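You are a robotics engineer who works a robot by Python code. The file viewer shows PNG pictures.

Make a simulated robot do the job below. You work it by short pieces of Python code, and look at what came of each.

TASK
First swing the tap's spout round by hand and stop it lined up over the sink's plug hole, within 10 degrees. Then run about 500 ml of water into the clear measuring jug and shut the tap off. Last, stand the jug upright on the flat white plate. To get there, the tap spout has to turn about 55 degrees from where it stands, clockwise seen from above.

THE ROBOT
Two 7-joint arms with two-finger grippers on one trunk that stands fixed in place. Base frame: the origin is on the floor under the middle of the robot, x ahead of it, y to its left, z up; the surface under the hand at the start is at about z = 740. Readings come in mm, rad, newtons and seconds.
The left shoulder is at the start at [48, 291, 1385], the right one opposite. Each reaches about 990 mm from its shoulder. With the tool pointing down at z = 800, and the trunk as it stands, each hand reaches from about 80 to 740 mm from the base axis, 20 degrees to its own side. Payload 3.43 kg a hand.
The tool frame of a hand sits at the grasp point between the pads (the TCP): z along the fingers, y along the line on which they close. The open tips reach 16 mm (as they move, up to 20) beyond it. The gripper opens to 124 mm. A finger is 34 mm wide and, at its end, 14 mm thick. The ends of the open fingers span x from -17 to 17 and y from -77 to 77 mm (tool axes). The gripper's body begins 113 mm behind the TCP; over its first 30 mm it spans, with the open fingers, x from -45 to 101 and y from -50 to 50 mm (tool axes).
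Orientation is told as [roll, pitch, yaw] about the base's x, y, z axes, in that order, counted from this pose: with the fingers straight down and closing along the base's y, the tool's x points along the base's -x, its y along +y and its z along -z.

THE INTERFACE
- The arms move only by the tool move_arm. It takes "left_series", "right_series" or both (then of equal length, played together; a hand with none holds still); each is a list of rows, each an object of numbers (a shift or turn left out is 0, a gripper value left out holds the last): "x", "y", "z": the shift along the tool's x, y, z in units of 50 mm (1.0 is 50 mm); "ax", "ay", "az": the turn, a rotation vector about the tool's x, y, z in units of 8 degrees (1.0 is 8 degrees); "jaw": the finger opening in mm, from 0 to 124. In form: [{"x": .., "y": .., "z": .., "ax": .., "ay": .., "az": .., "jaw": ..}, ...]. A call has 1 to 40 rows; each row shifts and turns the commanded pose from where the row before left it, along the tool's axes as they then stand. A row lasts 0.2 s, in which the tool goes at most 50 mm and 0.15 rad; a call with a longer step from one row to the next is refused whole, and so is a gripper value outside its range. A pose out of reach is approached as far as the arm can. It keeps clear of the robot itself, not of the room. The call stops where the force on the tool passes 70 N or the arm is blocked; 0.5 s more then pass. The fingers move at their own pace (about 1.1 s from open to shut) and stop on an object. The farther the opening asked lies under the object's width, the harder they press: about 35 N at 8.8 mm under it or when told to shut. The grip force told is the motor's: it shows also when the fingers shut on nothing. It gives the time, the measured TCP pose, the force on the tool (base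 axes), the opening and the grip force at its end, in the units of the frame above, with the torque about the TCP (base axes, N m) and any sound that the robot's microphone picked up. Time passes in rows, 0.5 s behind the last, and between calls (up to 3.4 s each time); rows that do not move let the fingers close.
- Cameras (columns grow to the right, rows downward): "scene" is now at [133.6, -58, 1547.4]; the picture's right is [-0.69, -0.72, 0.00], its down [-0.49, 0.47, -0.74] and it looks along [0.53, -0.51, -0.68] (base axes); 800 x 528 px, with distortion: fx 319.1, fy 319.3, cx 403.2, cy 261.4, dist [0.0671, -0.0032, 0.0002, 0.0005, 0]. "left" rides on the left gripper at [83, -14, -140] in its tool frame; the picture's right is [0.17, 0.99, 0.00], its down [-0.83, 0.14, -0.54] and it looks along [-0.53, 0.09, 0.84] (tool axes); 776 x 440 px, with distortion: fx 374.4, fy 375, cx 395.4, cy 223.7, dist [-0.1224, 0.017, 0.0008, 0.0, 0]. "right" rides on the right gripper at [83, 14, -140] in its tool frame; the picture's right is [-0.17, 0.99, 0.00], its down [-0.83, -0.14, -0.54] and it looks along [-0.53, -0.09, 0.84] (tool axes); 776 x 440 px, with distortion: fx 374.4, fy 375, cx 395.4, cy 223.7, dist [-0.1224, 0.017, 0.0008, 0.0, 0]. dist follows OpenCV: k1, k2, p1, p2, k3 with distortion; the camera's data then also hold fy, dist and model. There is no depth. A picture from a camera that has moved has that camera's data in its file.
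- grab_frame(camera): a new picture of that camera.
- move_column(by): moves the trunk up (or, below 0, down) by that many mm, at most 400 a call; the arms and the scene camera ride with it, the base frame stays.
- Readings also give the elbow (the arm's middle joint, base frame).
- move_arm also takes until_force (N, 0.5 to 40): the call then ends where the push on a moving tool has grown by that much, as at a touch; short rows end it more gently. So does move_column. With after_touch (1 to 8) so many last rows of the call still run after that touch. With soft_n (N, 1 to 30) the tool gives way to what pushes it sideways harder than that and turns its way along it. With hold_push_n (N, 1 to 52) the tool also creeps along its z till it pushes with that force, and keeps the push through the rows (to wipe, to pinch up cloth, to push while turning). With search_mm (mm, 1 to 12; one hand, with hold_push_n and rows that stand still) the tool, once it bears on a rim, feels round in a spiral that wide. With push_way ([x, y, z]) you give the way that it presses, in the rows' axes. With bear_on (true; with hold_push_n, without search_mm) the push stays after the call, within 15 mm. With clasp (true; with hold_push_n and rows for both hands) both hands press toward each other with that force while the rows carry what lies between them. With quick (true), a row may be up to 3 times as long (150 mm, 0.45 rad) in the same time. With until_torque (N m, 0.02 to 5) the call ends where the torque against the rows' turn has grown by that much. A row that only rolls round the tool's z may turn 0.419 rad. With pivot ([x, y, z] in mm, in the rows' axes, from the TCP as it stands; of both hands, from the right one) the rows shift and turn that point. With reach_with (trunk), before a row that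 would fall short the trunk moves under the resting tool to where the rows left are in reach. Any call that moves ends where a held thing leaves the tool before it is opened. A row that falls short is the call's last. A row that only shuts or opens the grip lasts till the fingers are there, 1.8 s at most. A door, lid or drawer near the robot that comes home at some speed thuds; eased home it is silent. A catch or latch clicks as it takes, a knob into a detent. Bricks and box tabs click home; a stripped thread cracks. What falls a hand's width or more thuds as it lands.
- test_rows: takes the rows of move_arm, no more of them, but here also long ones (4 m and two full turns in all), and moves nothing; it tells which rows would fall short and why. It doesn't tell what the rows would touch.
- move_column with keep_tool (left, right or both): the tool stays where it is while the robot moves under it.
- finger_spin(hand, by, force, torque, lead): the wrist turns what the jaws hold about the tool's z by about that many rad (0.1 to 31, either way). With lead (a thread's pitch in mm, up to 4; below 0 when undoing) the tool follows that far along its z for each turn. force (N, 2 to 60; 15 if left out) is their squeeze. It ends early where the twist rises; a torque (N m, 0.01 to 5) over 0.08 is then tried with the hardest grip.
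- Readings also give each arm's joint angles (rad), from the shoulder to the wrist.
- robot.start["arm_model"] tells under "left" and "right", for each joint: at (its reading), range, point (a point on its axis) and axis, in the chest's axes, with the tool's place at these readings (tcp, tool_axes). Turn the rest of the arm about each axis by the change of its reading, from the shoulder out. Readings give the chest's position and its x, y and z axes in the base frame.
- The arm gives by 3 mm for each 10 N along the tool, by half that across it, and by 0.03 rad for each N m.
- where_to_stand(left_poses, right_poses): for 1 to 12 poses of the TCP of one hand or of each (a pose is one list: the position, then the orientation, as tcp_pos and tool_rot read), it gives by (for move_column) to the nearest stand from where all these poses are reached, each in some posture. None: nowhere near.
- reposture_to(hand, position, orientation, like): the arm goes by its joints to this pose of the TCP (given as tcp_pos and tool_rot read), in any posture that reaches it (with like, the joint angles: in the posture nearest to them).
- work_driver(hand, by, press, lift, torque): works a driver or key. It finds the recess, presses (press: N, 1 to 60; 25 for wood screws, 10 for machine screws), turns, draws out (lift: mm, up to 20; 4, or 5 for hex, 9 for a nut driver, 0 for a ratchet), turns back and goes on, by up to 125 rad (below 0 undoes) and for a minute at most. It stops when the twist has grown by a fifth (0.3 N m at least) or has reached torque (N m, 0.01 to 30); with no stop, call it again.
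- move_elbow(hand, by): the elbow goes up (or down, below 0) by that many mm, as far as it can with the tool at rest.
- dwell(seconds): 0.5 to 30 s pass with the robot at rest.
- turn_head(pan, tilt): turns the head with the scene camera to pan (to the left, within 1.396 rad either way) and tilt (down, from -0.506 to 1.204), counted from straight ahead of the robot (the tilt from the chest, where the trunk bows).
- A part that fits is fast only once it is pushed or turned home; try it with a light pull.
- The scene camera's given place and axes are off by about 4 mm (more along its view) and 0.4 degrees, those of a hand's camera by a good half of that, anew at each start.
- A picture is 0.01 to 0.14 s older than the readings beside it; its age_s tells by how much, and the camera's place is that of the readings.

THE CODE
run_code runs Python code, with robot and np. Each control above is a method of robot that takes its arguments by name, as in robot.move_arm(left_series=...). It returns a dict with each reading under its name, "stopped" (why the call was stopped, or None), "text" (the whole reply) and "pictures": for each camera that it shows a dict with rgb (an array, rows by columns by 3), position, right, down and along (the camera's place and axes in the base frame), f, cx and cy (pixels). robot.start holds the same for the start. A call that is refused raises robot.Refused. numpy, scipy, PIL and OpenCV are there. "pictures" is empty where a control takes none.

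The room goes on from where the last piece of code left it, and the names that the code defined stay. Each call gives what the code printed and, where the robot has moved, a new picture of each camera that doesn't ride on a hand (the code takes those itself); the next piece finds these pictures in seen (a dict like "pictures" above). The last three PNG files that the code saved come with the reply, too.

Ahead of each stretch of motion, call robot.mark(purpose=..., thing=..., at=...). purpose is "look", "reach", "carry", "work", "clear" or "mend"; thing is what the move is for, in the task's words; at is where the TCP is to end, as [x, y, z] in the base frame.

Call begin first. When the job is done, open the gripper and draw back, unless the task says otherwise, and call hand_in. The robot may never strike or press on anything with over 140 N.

Request:
begin()

```text
The code runs in /workdir/runs/start0.
clock: 0.0
left_tcp_pos: [352.0, -50.5, 1255.2]
left_tool_rot: [0.001, 0.0, 0.001]
left_ft_force: [0.3, 1.0, -0.4]
left_ft_torque: [0.01, -0.05, 0.0]
left_width: 124.0
left_finger_force: 0.2
left_joint angles: [2.553, -0.058, -1.628, 1.862, -1.258, 0.6, -2.716]
left_elbow: [349.9, 237.7, 1618.5]
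right_tcp_pos: [327.9, -491.7, 1372.1]
right_tool_rot: [-0.001, 0.001, 0.0]
right_ft_force: [-0.1, -0.6, -0.5]
right_ft_torque: [0.0, -0.02, 0.0]
right_width: 124.0
right_finger_force: 0.2
right_joint angles: [0.485, 2.47, 0.108, 2.075, -1.288, 0.906, 2.187]
right_elbow: [31.4, -528.6, 1689.2]
trunk travel left (down, up): [-532.0, 59.0]
chest position: [29.1, -0.4, 1390.9]
chest axes: [[0.9489, 0.0, -0.3154], [0.0, 1.0, 0.0], [0.3154, 0.0, 0.9489]]
head pan, tilt: [-0.761, 0.745]
at 0 s; pictures: scene
```

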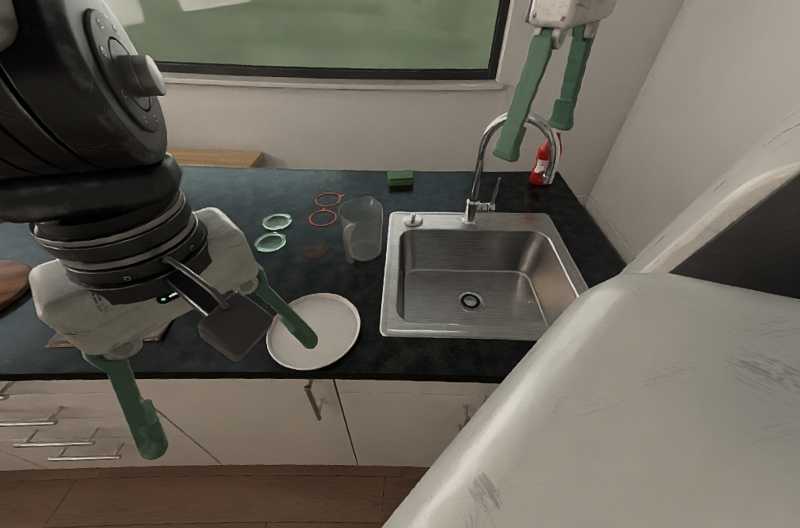

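```python
import numpy as np, cv2, json
from PIL import Image
print(robot.start.keys())
print(robot.start['arm_model'])
P={}
for c in ['scene','left','right']:
    r=robot.grab_frame(camera=c)
    p=r['pictures'][c]; P[c]=p
    print(c,{k:v for k,v in p.items() if k!='rgb'})
    im=Image.fromarray(p['rgb']); im=im.resize((im.width*2,im.height*2),Image.LANCZOS); im.save(f'{c}0.png')
print(r['text'])
```

```text
dict_keys(['stopped', 'text', 'clock', 'left_tcp_pos', 'left_tool_rot', 'left_ft_force', 'left_ft_torque', 'left_width', 'left_finger_force', 'left_joint angles', 'left_elbow', 'right_tcp_pos', 'right_tool_rot', 'right_ft_force', 'right_ft_torque', 'right_width', 'right_finger_force', 'right_joint angles', 'right_elbow', 'trunk travel left (down, up)', 'chest position', 'chest axes', 'head pan, tilt', 'pictures', 'arm_model'])
{'left': {'at': [2.55377, -0.05725, -1.62787, 1.86244, -1.25891, 0.60039, -2.71503], 'range': [[-1.15192, 2.96706], [-0.40143, 2.56563], [-2.56563, 2.56563], [0.03491, 2.51327], [-1.46608, 1.46608], [-2.00713, 2.00713], [-3.00197, 3.00197]], 'point': [[20.0, 216.1, 0.0], [20.0, 291.0, 0.0], [83.9, 284.4, 95.9], [233.6, 237.0, 317.1], [211.1, -31.9, 255.4], [271.2, -50.7, 205.6], [288.5, -50.7, 153.4]], 'axis': [[0.0, -1.0, 0.0], [-0.8321, 0.0, 0.5546], [-0.5537, 0.0571, -0.8307], [0.8326, 0.057, -0.551], [-0.5349, 0.3413, -0.7729], [0.3926, 0.9104, 0.1304], [-0.3152, 0.0, 0.949]], 'slides': [False, False, False, False, False, False, False], 'tcp': [348.4, -50.7, -26.9], 'tool_axes': [[-0.949, -0.0001, -0.3152], [-0.0001, 1.0, 0.0], [0.3152, 0.0, -0.949]]}, 'right': {'at': [0.48573, 2.46999, 0.10856, 2.07572, -1.28718, 0.90565, 2.18707], 'range': [[-1.15192, 2.96706], [-0.40143, 2.56563], [-2.56563, 2.56563], [0.03491, 2.51327], [-1.46608, 1.46608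], [-2.00713, 2.00713], [-3.00197, 3.00197]], 'point': [[20.0, -216.0, 0.0], [20.0, -291.0, 0.0], [-22.2, -362.8, 79.9], [-93.4, -527.7, 283.2], [162.0, -440.7, 344.7], [212.3, -492.2, 309.3], [229.7, -492.2, 257.1]], 'axis': [[0.0, -1.0, 0.0], [-0.8843, 0.0, -0.4669], [-0.3655, -0.6223, 0.6922], [-0.3847, 0.7782, 0.4965], [0.0902, -0.5036, 0.8592], [0.7743, 0.578, 0.2575], [0.3155, 0.0, -0.9489]], 'slides': [False, False, False, False, False, False, False], 'tcp': [289.6, -492.2, 76.8], 'tool_axes': [[-0.9489, 0.0, -0.3155], [0.0, 1.0, 0.0], [0.3155, 0.0, -0.9489]]}}
scene {'position': array([ 133.6,  -58. , 1547.4]), 'right': array([-0.6897, -0.7241,  0.    ]), 'down': array([-0.4906,  0.4673, -0.7355]), 'along': array([ 0.5325, -0.5073, -0.6775]), 'f': 319.1, 'cx': 403.2, 'cy': 261.4, 'fy': 319.3, 'dist': array([ 0.0671, -0.0032,  0.0002,  0.0005,  0.    ]), 'model': 'radial', 'age_s': 0.028}
left {'position': array([ 269.6,  -65.8, 1395.3]), 'right': array([-0.1657,  0.9862,  0.0015]), 'down': array([0.8304, 0.1387, 0.5395]), 'along': array([ 0.5318,  0.0906, -0.842 ]), 'f': 374.4, 'cx': 395.4, 'cy': 223.7, 'fy': 375.0, 'dist': array([-0.1224,  0.017 ,  0.0008,  0.    ,  0.    ]), 'model': 'radial', 'age_s': 0.022}
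right {'position': array([ 245.9, -477.6, 1511.6]), 'right': array([ 1.657e-01,  9.862e-01, -3.000e-04]), 'down': array([ 0.8307, -0.1393,  0.5391]), 'along': array([ 0.5317, -0.0896, -0.8422]), 'f': 374.4, 'cx': 395.4, 'cy': 223.7, 'fy': 375.0, 'dist': array([-0.1224,  0.017 ,  0.0008,  0.    ,  0.    ]), 'model': 'radial', 'age_s': 0.019}
taken
at 0 s; pictures: scene0.png, left0.png, right0.png
```

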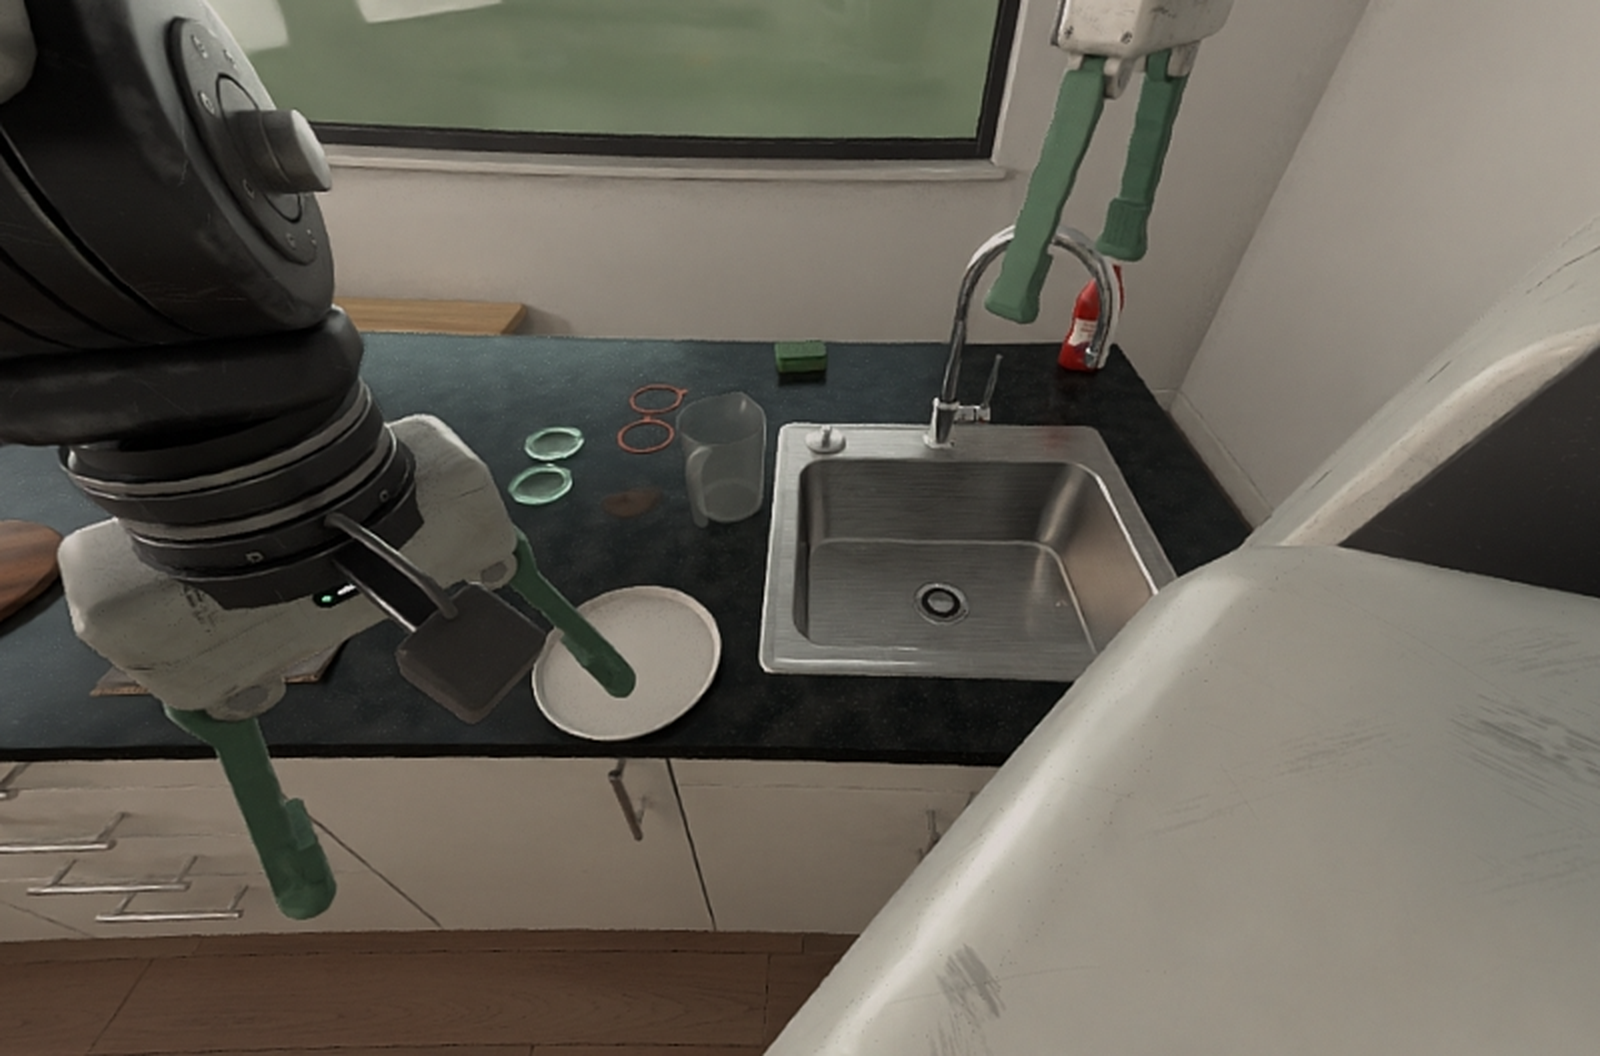

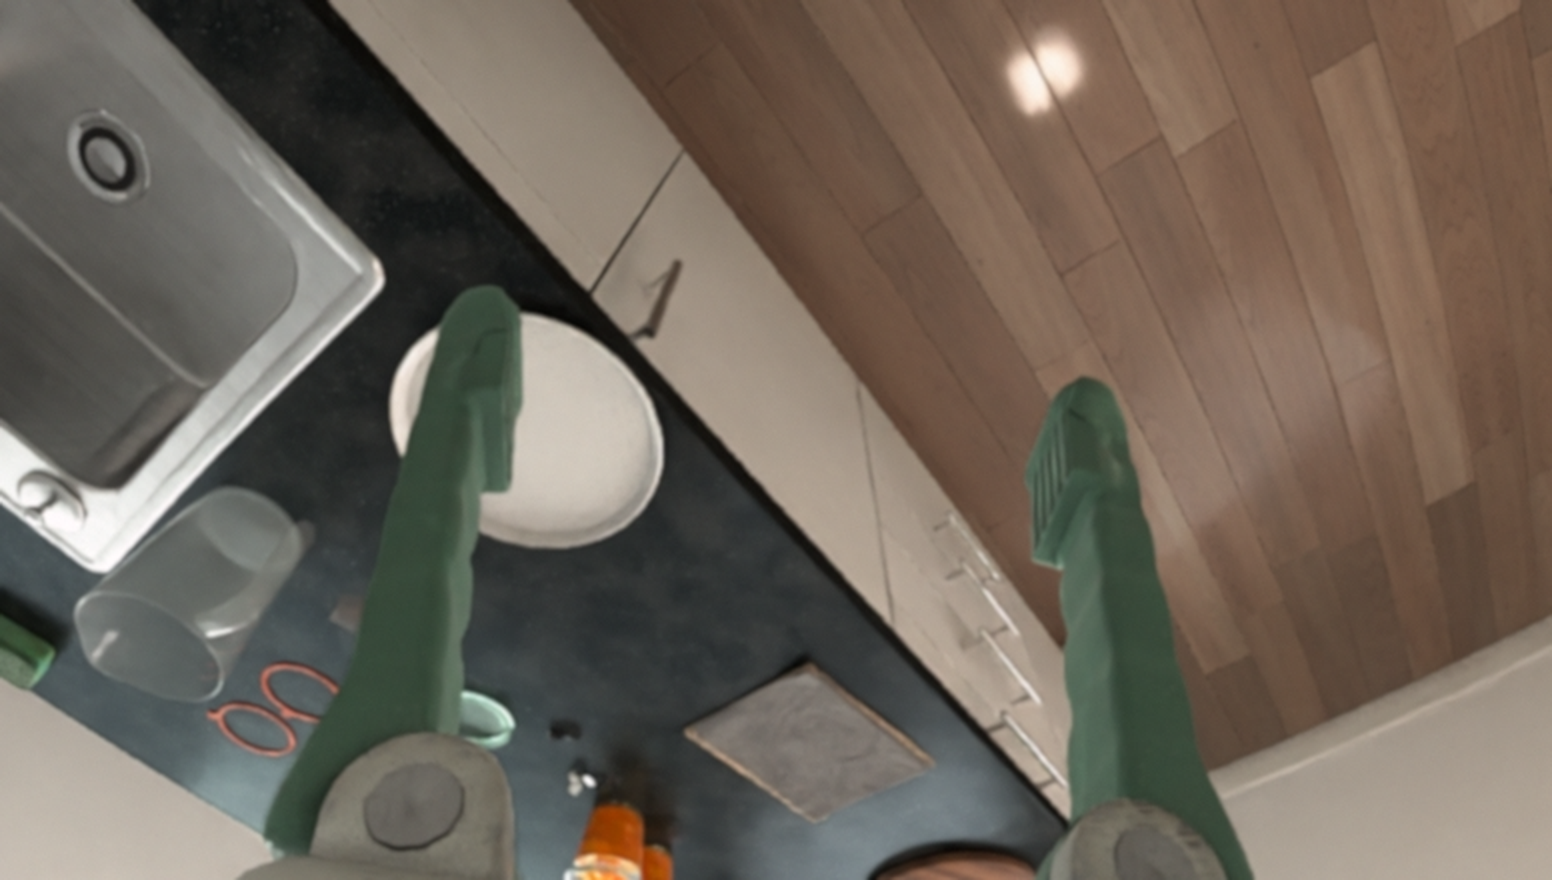

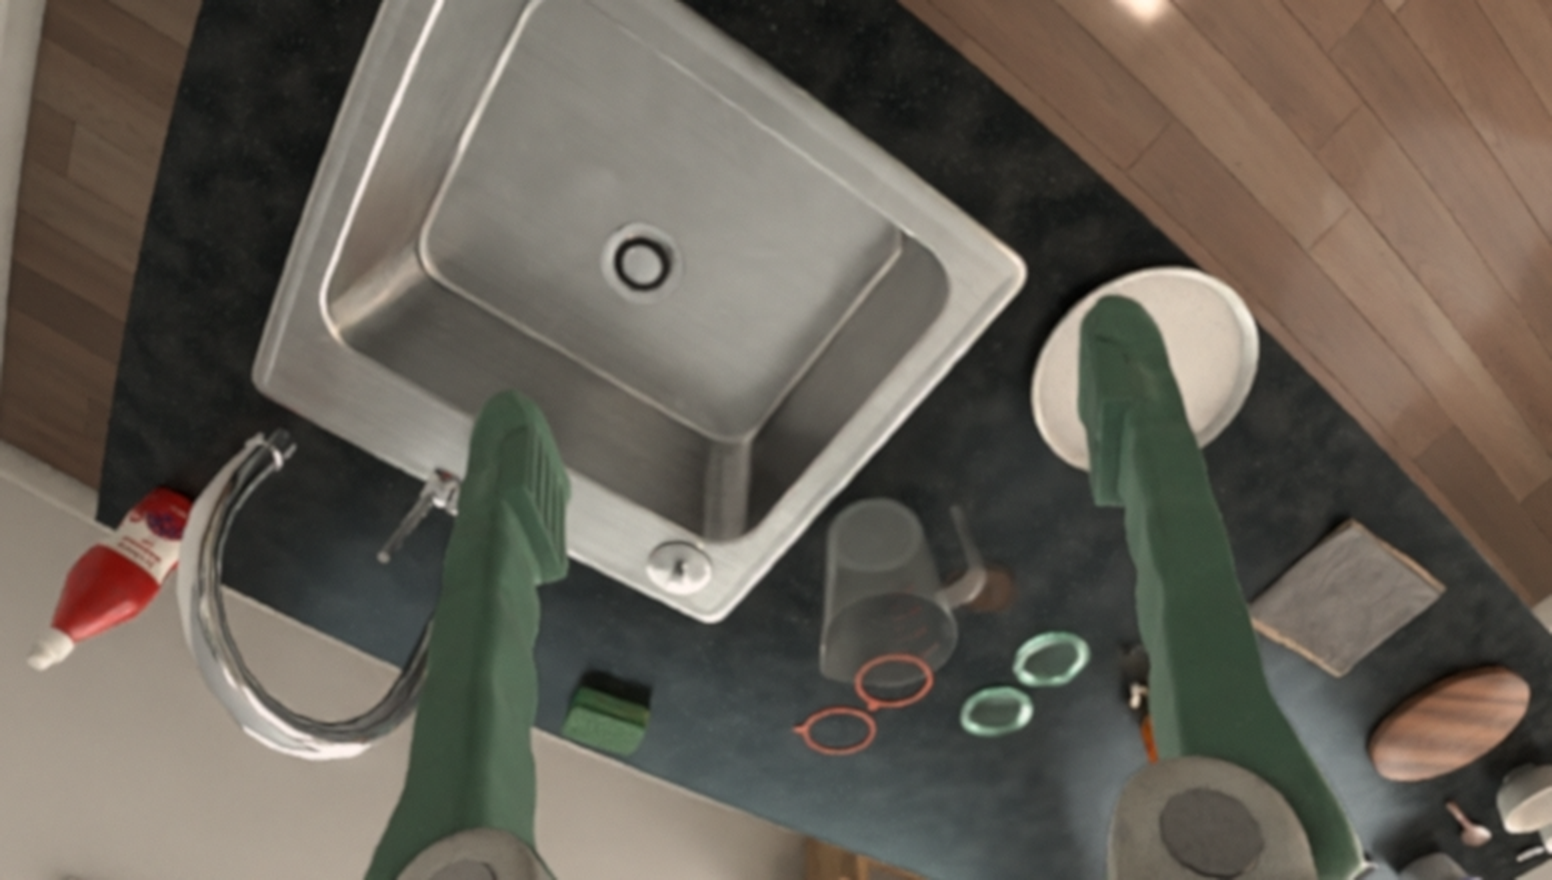

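```python
from scipy.spatial.transform import Rotation as Rot
from PIL import ImageDraw
def K(p): return np.array([[p['f'],0,p['cx']],[0,p['fy'],p['cy']],[0,0,1.]])
def Rc(p): 
    return np.array([p['right'],p['down'],p['along']])
def ray(p,u,v):
    x=cv2.undistortPointsIter(np.array([[[u,v]]],float),K(p),np.array(p['dist'],float),None,None,(cv2.TERM_CRITERIA_COUNT|cv2.TERM_CRITERIA_EPS,50,1e-9))[0,0]
    d=Rc(p).T@np.array([x[0],x[1],1.]); return np.array(p['position'],float), d/np.linalg.norm(d)
def proj(p,X):
    X=np.atleast_2d(np.array(X,float)); c=(X-p['position'])@Rc(p).T
    return cv2.projectPoints(c,np.zeros(3),np.zeros(3),K(p),np.array(p['dist'],float))[0][:,0,:]
def onz(p,u,v,z):
    o,d=ray(p,u,v); return o+d*(z-o[2])/d[2]
def tri(*obs):
    A=np.zeros((3,3));b=np.zeros(3);rs=[]
    for p,u,v in obs:
        o,d=ray(p,u,v);M=np.eye(3)-np.outer(d,d);A+=M;b+=M@o;rs.append((o,M))
    X=np.linalg.solve(A,b)
    return X.round(1),[round(float(np.linalg.norm(M@(X-o))),1) for o,M in rs]
def crop(p,box,s,name,gamma=1.0,pts=None,grid=20):
    rgb=p['rgb'] if isinstance(p,dict) else p
    a=(255*(rgb/255.)**gamma).astype(np.uint8)
    im=Image.fromarray(a).crop(box); im=im.resize((im.width*s,im.height*s),Image.BICUBIC)
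    d=ImageDraw.Draw(im)
    if grid:
        for u in range((box[0]//grid+1)*grid,box[2],grid):
            x=(u-box[0]+.5)*s; d.line([x,0,x,8],fill='yellow'); d.text((x+2,8),str(u),fill='yellow')
        for v in range((box[1]//grid+1)*grid,box[3],grid):
            y=(v-box[1]+.5)*s; d.line([0,y,8,y],fill='yellow'); d.text((10,y-5),str(v),fill='yellow')
            for u in range((box[0]//grid+1)*grid,box[2],grid):
                x=(u-box[0]+.5)*s; d.point([x,y],fill='yellow'); d.ellipse([x-1,y-1,x+1,y+1],fill='yellow')
    if pts is not None:
        for (u,v) in pts:
            x=(u-box[0]+.5)*s;y=(v-box[1]+.5)*s; d.ellipse([x-2,y-2,x+2,y+2],fill='magenta')
    im.save(name)
def avg(c,n=6):
    ps=[robot.grab_frame(camera=c)['pictures'][c] for i in range(n)]
    p=dict(ps[-1]); p['rgb']=np.mean([q['rgb'] for q in ps],0).round().astype(np.uint8); return p
for c in P: P[c]=avg(c)
crop(P['scene'],(440,100,580,240),8,'a.png',0.8)
crop(P['scene'],(310,180,430,280),9,'b.png',0.7)
crop(P['right'],(70,190,290,400),5,'c.png',0.8)
print(robot.grab_frame(camera='scene')['text'])
```

```text
taken
at 0 s; pictures: a.png, b.png, c.png
```

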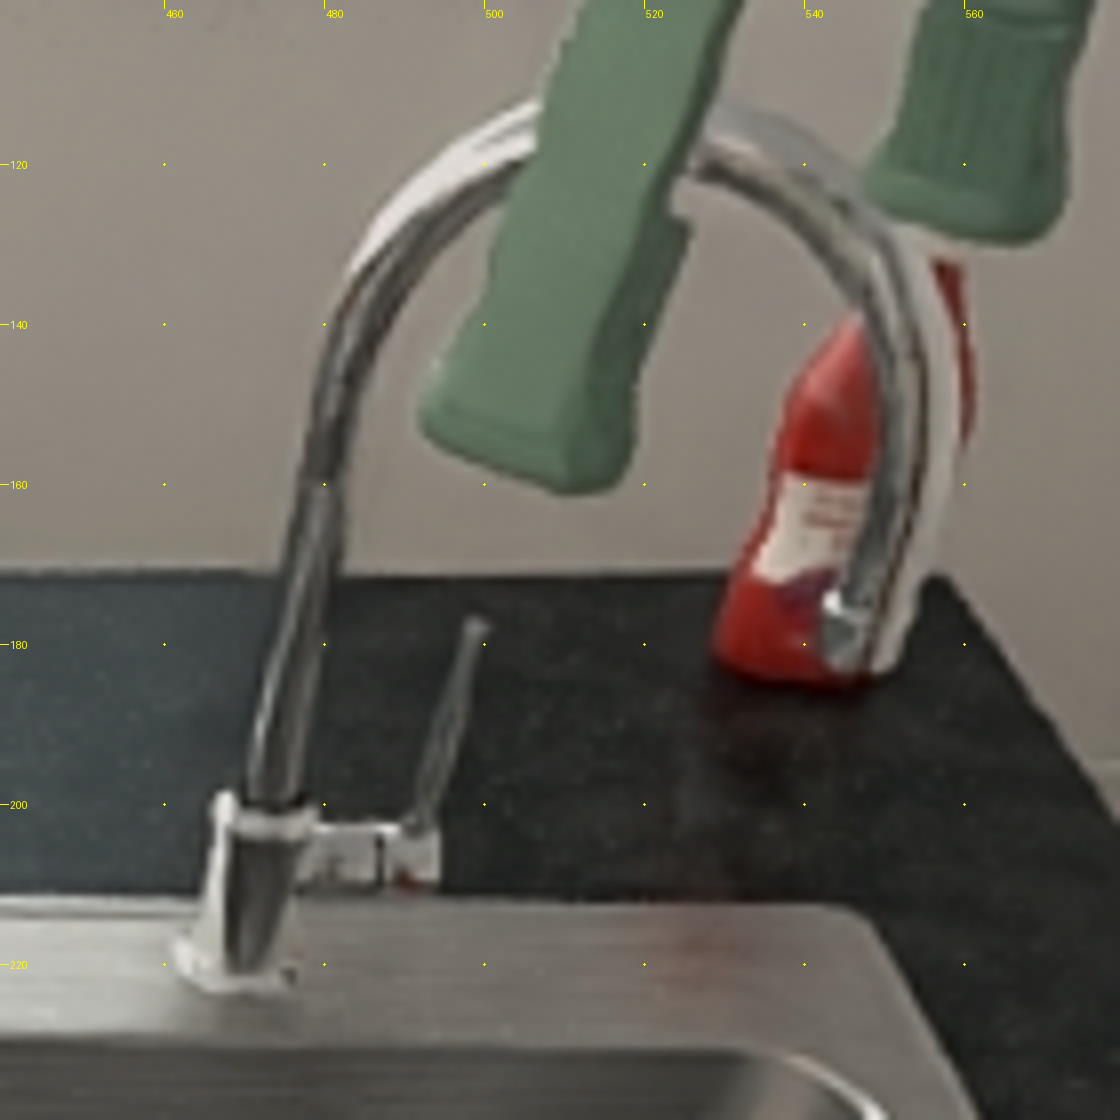

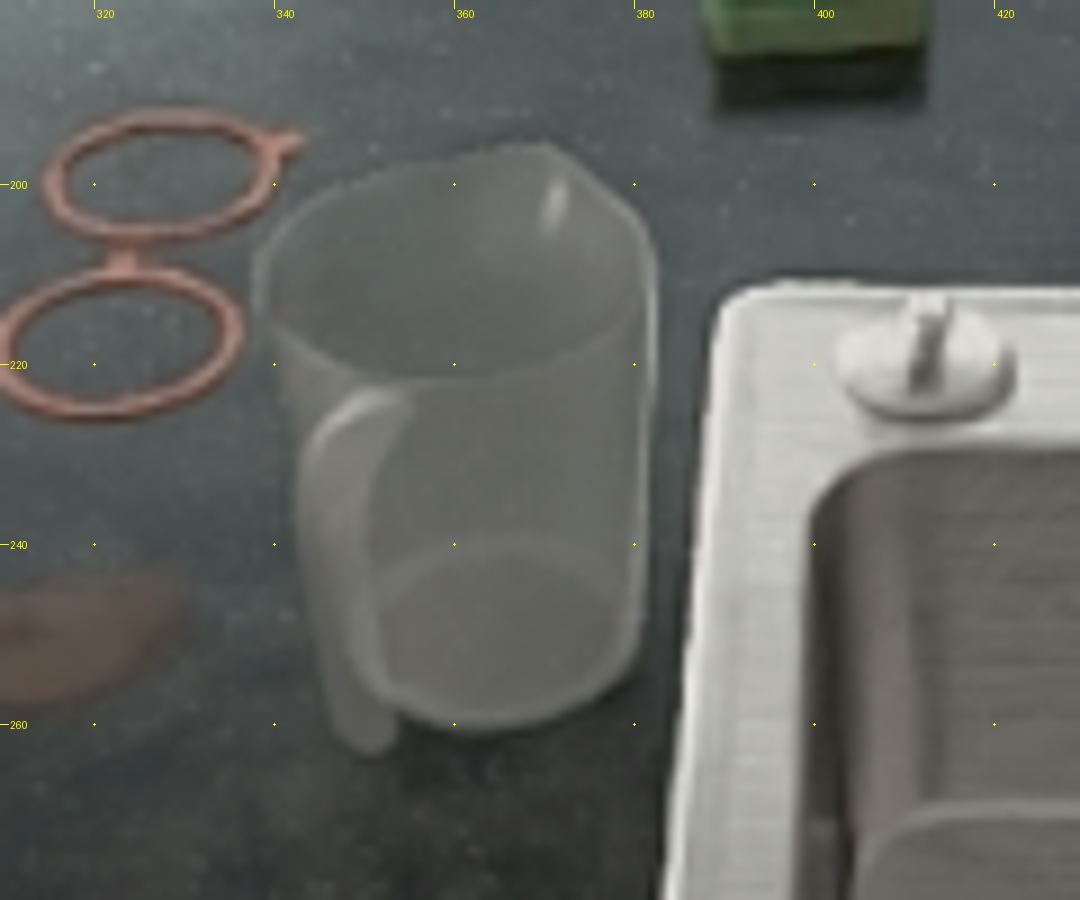

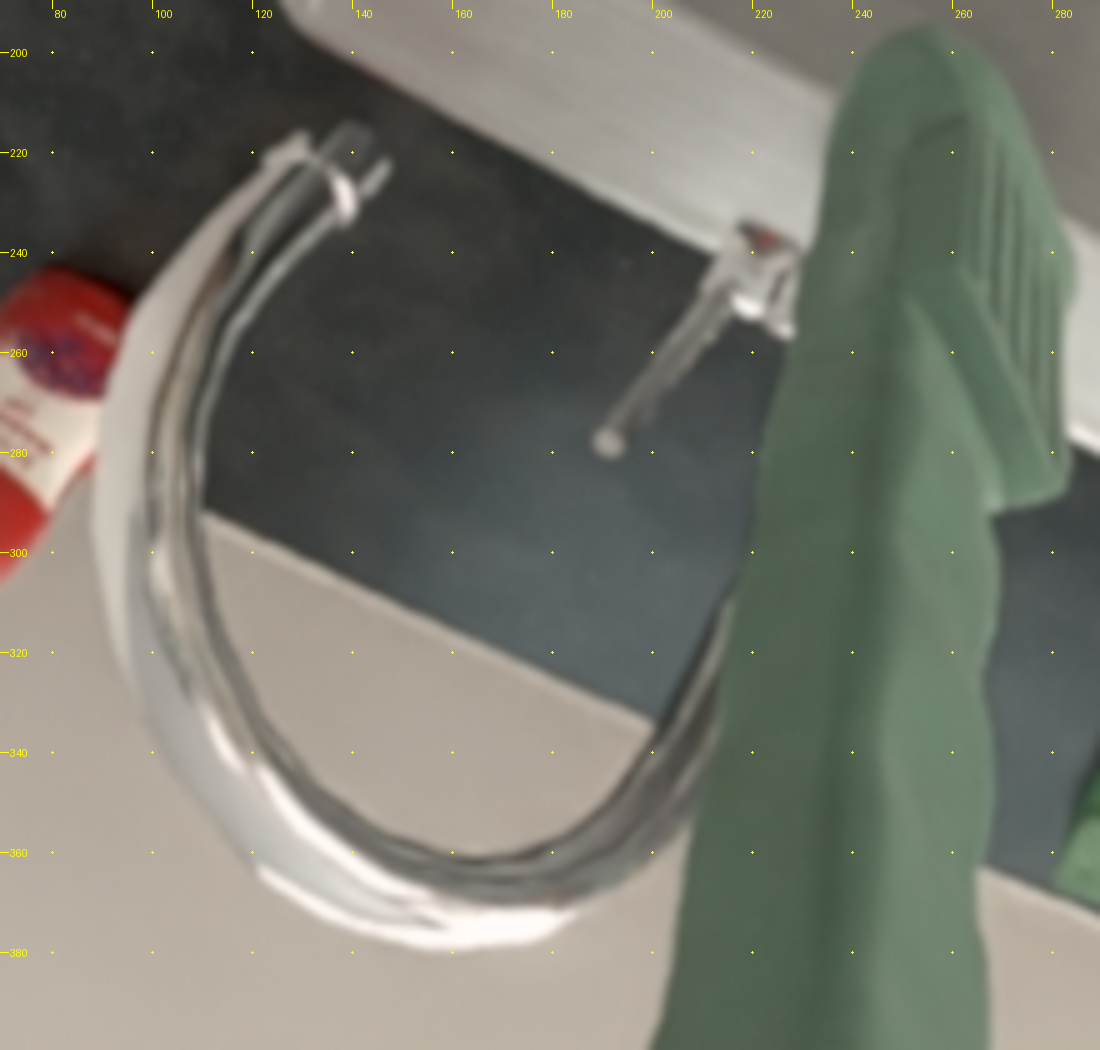

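```python
S,L,R=P['scene'],P['left'],P['right']
print('drain',tri((S,470.3,300.8),(L,52,79),(R,320.5,131.3)))
print('lever tip',tri((S,499,177.5),(R,191.2,278)))
print('lever base',tri((S,491.7,203),(R,215,247)))
print('spout end',tri((S,546.5,181),(R,139,223)))
print('plug top',tri((S,413,213),(R,339,288),(L,15,256)))
print('sink corner FL',tri((S,381,334),(L,191,137),(R,512,134)))
print('sink corner BL',tri((S,390.5,212),(L,48,285),(R,355,310)))
print('sink corner BR',tri((S,547,213.5),(R,127,191)))
print('ring1',tri((S,327.5,199),(R,419,365),(L,128,364)))
print('tap base', onz(S,468.7,219.5,745),onz(S,468.7,219.5,855))
crop(R,(390,230,520,360),8,'a.png',0.7)
crop(L,(20,225,180,365),7,'b.png',0.7)
crop(S,(250,190,600,390),4,'c.png',0.8)
```

```text
drain (array([ 472.8, -677.5,  747.9]), [5.3, 4.8, 0.9])
lever tip (array([ 558.5, -848.4, 1091.4]), [1.6, 1.6])
lever base (array([ 562.5, -846.5, 1005.1]), [1.3, 1.3])
spout end (array([ 423.6, -833.5, 1140.1]), [2.3, 2.3])
plug top (array([ 736.9, -676.6,  949.5]), [12.0, 2.8, 9.3])
sink corner FL (array([ 481.7, -319. ,  914. ]), [3.9, 2.8, 1.6])
sink corner BL (array([ 836. , -669.2,  913.7]), [8.1, 7.1, 1.0])
sink corner BR (array([  450.7, -1005.6,   947.1]), [1.5, 1.5])
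ring1 (array([1053.5, -553.6,  915.7]), [8.8, 1.2, 8.1])
tap base [  762.48125572 -1046.74432837   745.        ] [ 676.26872067 -911.19862034  855.        ]
at 0 s; pictures: a.png, b.png, c.png
```

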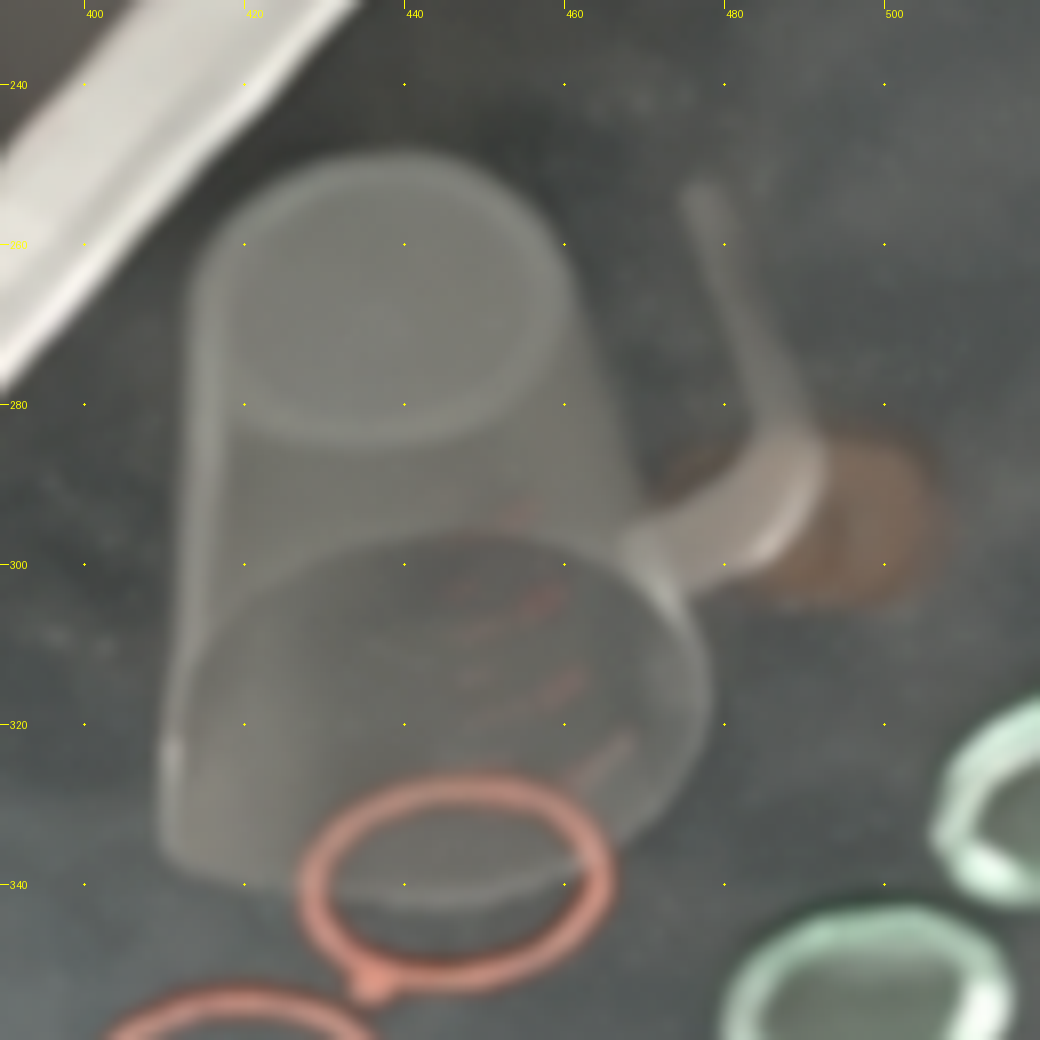

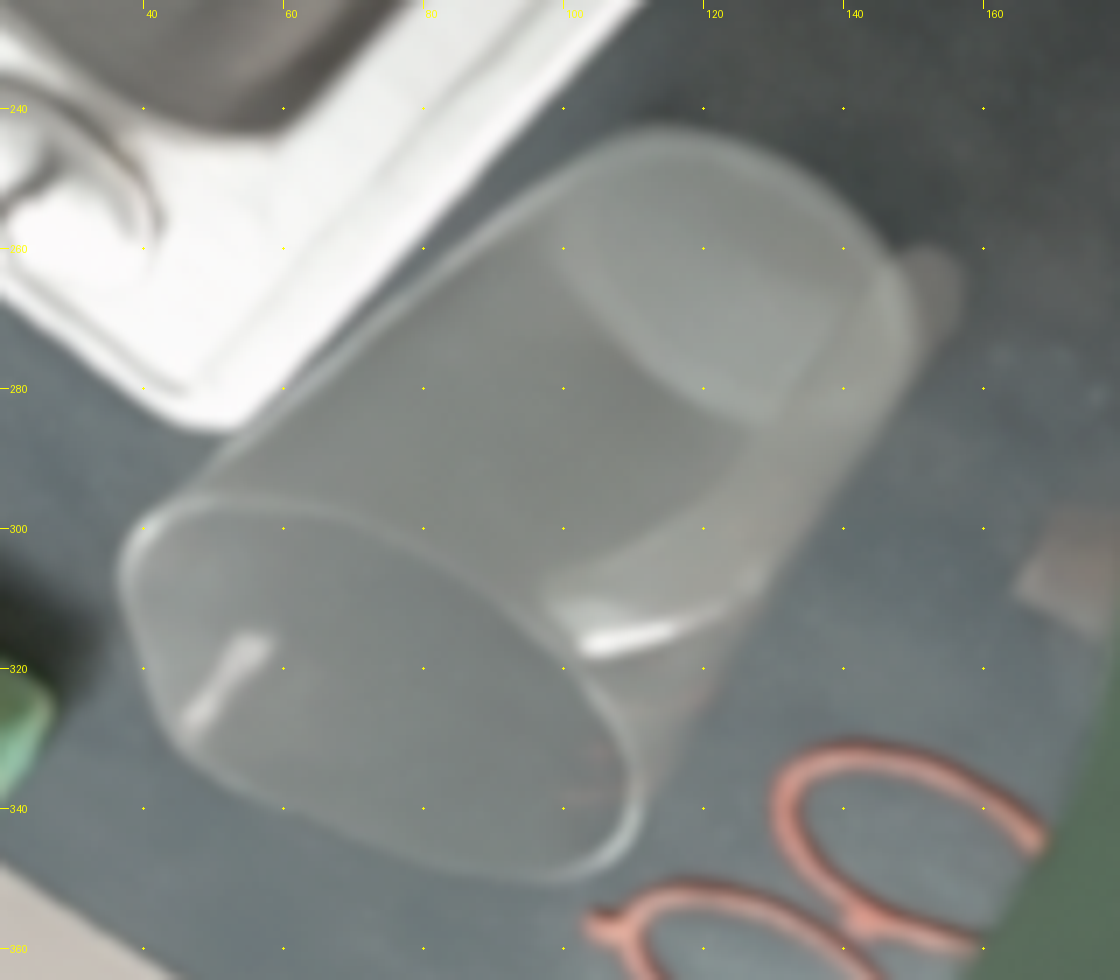

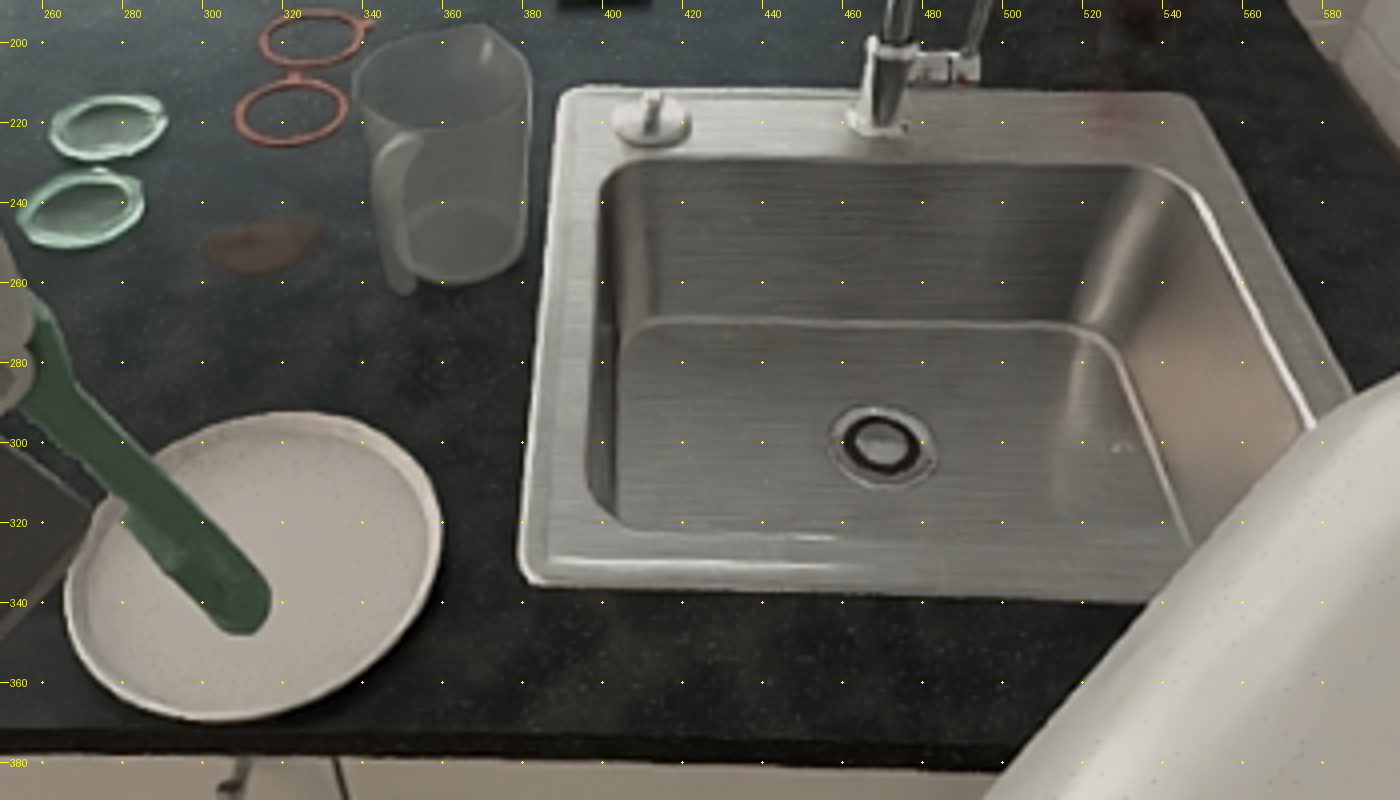

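```python
crop(R,(270,90,560,390),5,'a.png',0.8)
crop(L,(0,40,280,390),4,'b.png',0.8)
crop(S,(245,160,435,270),8,'c.png',0.8)
```

```text
at 0 s; pictures: a.png, b.png, c.png
```

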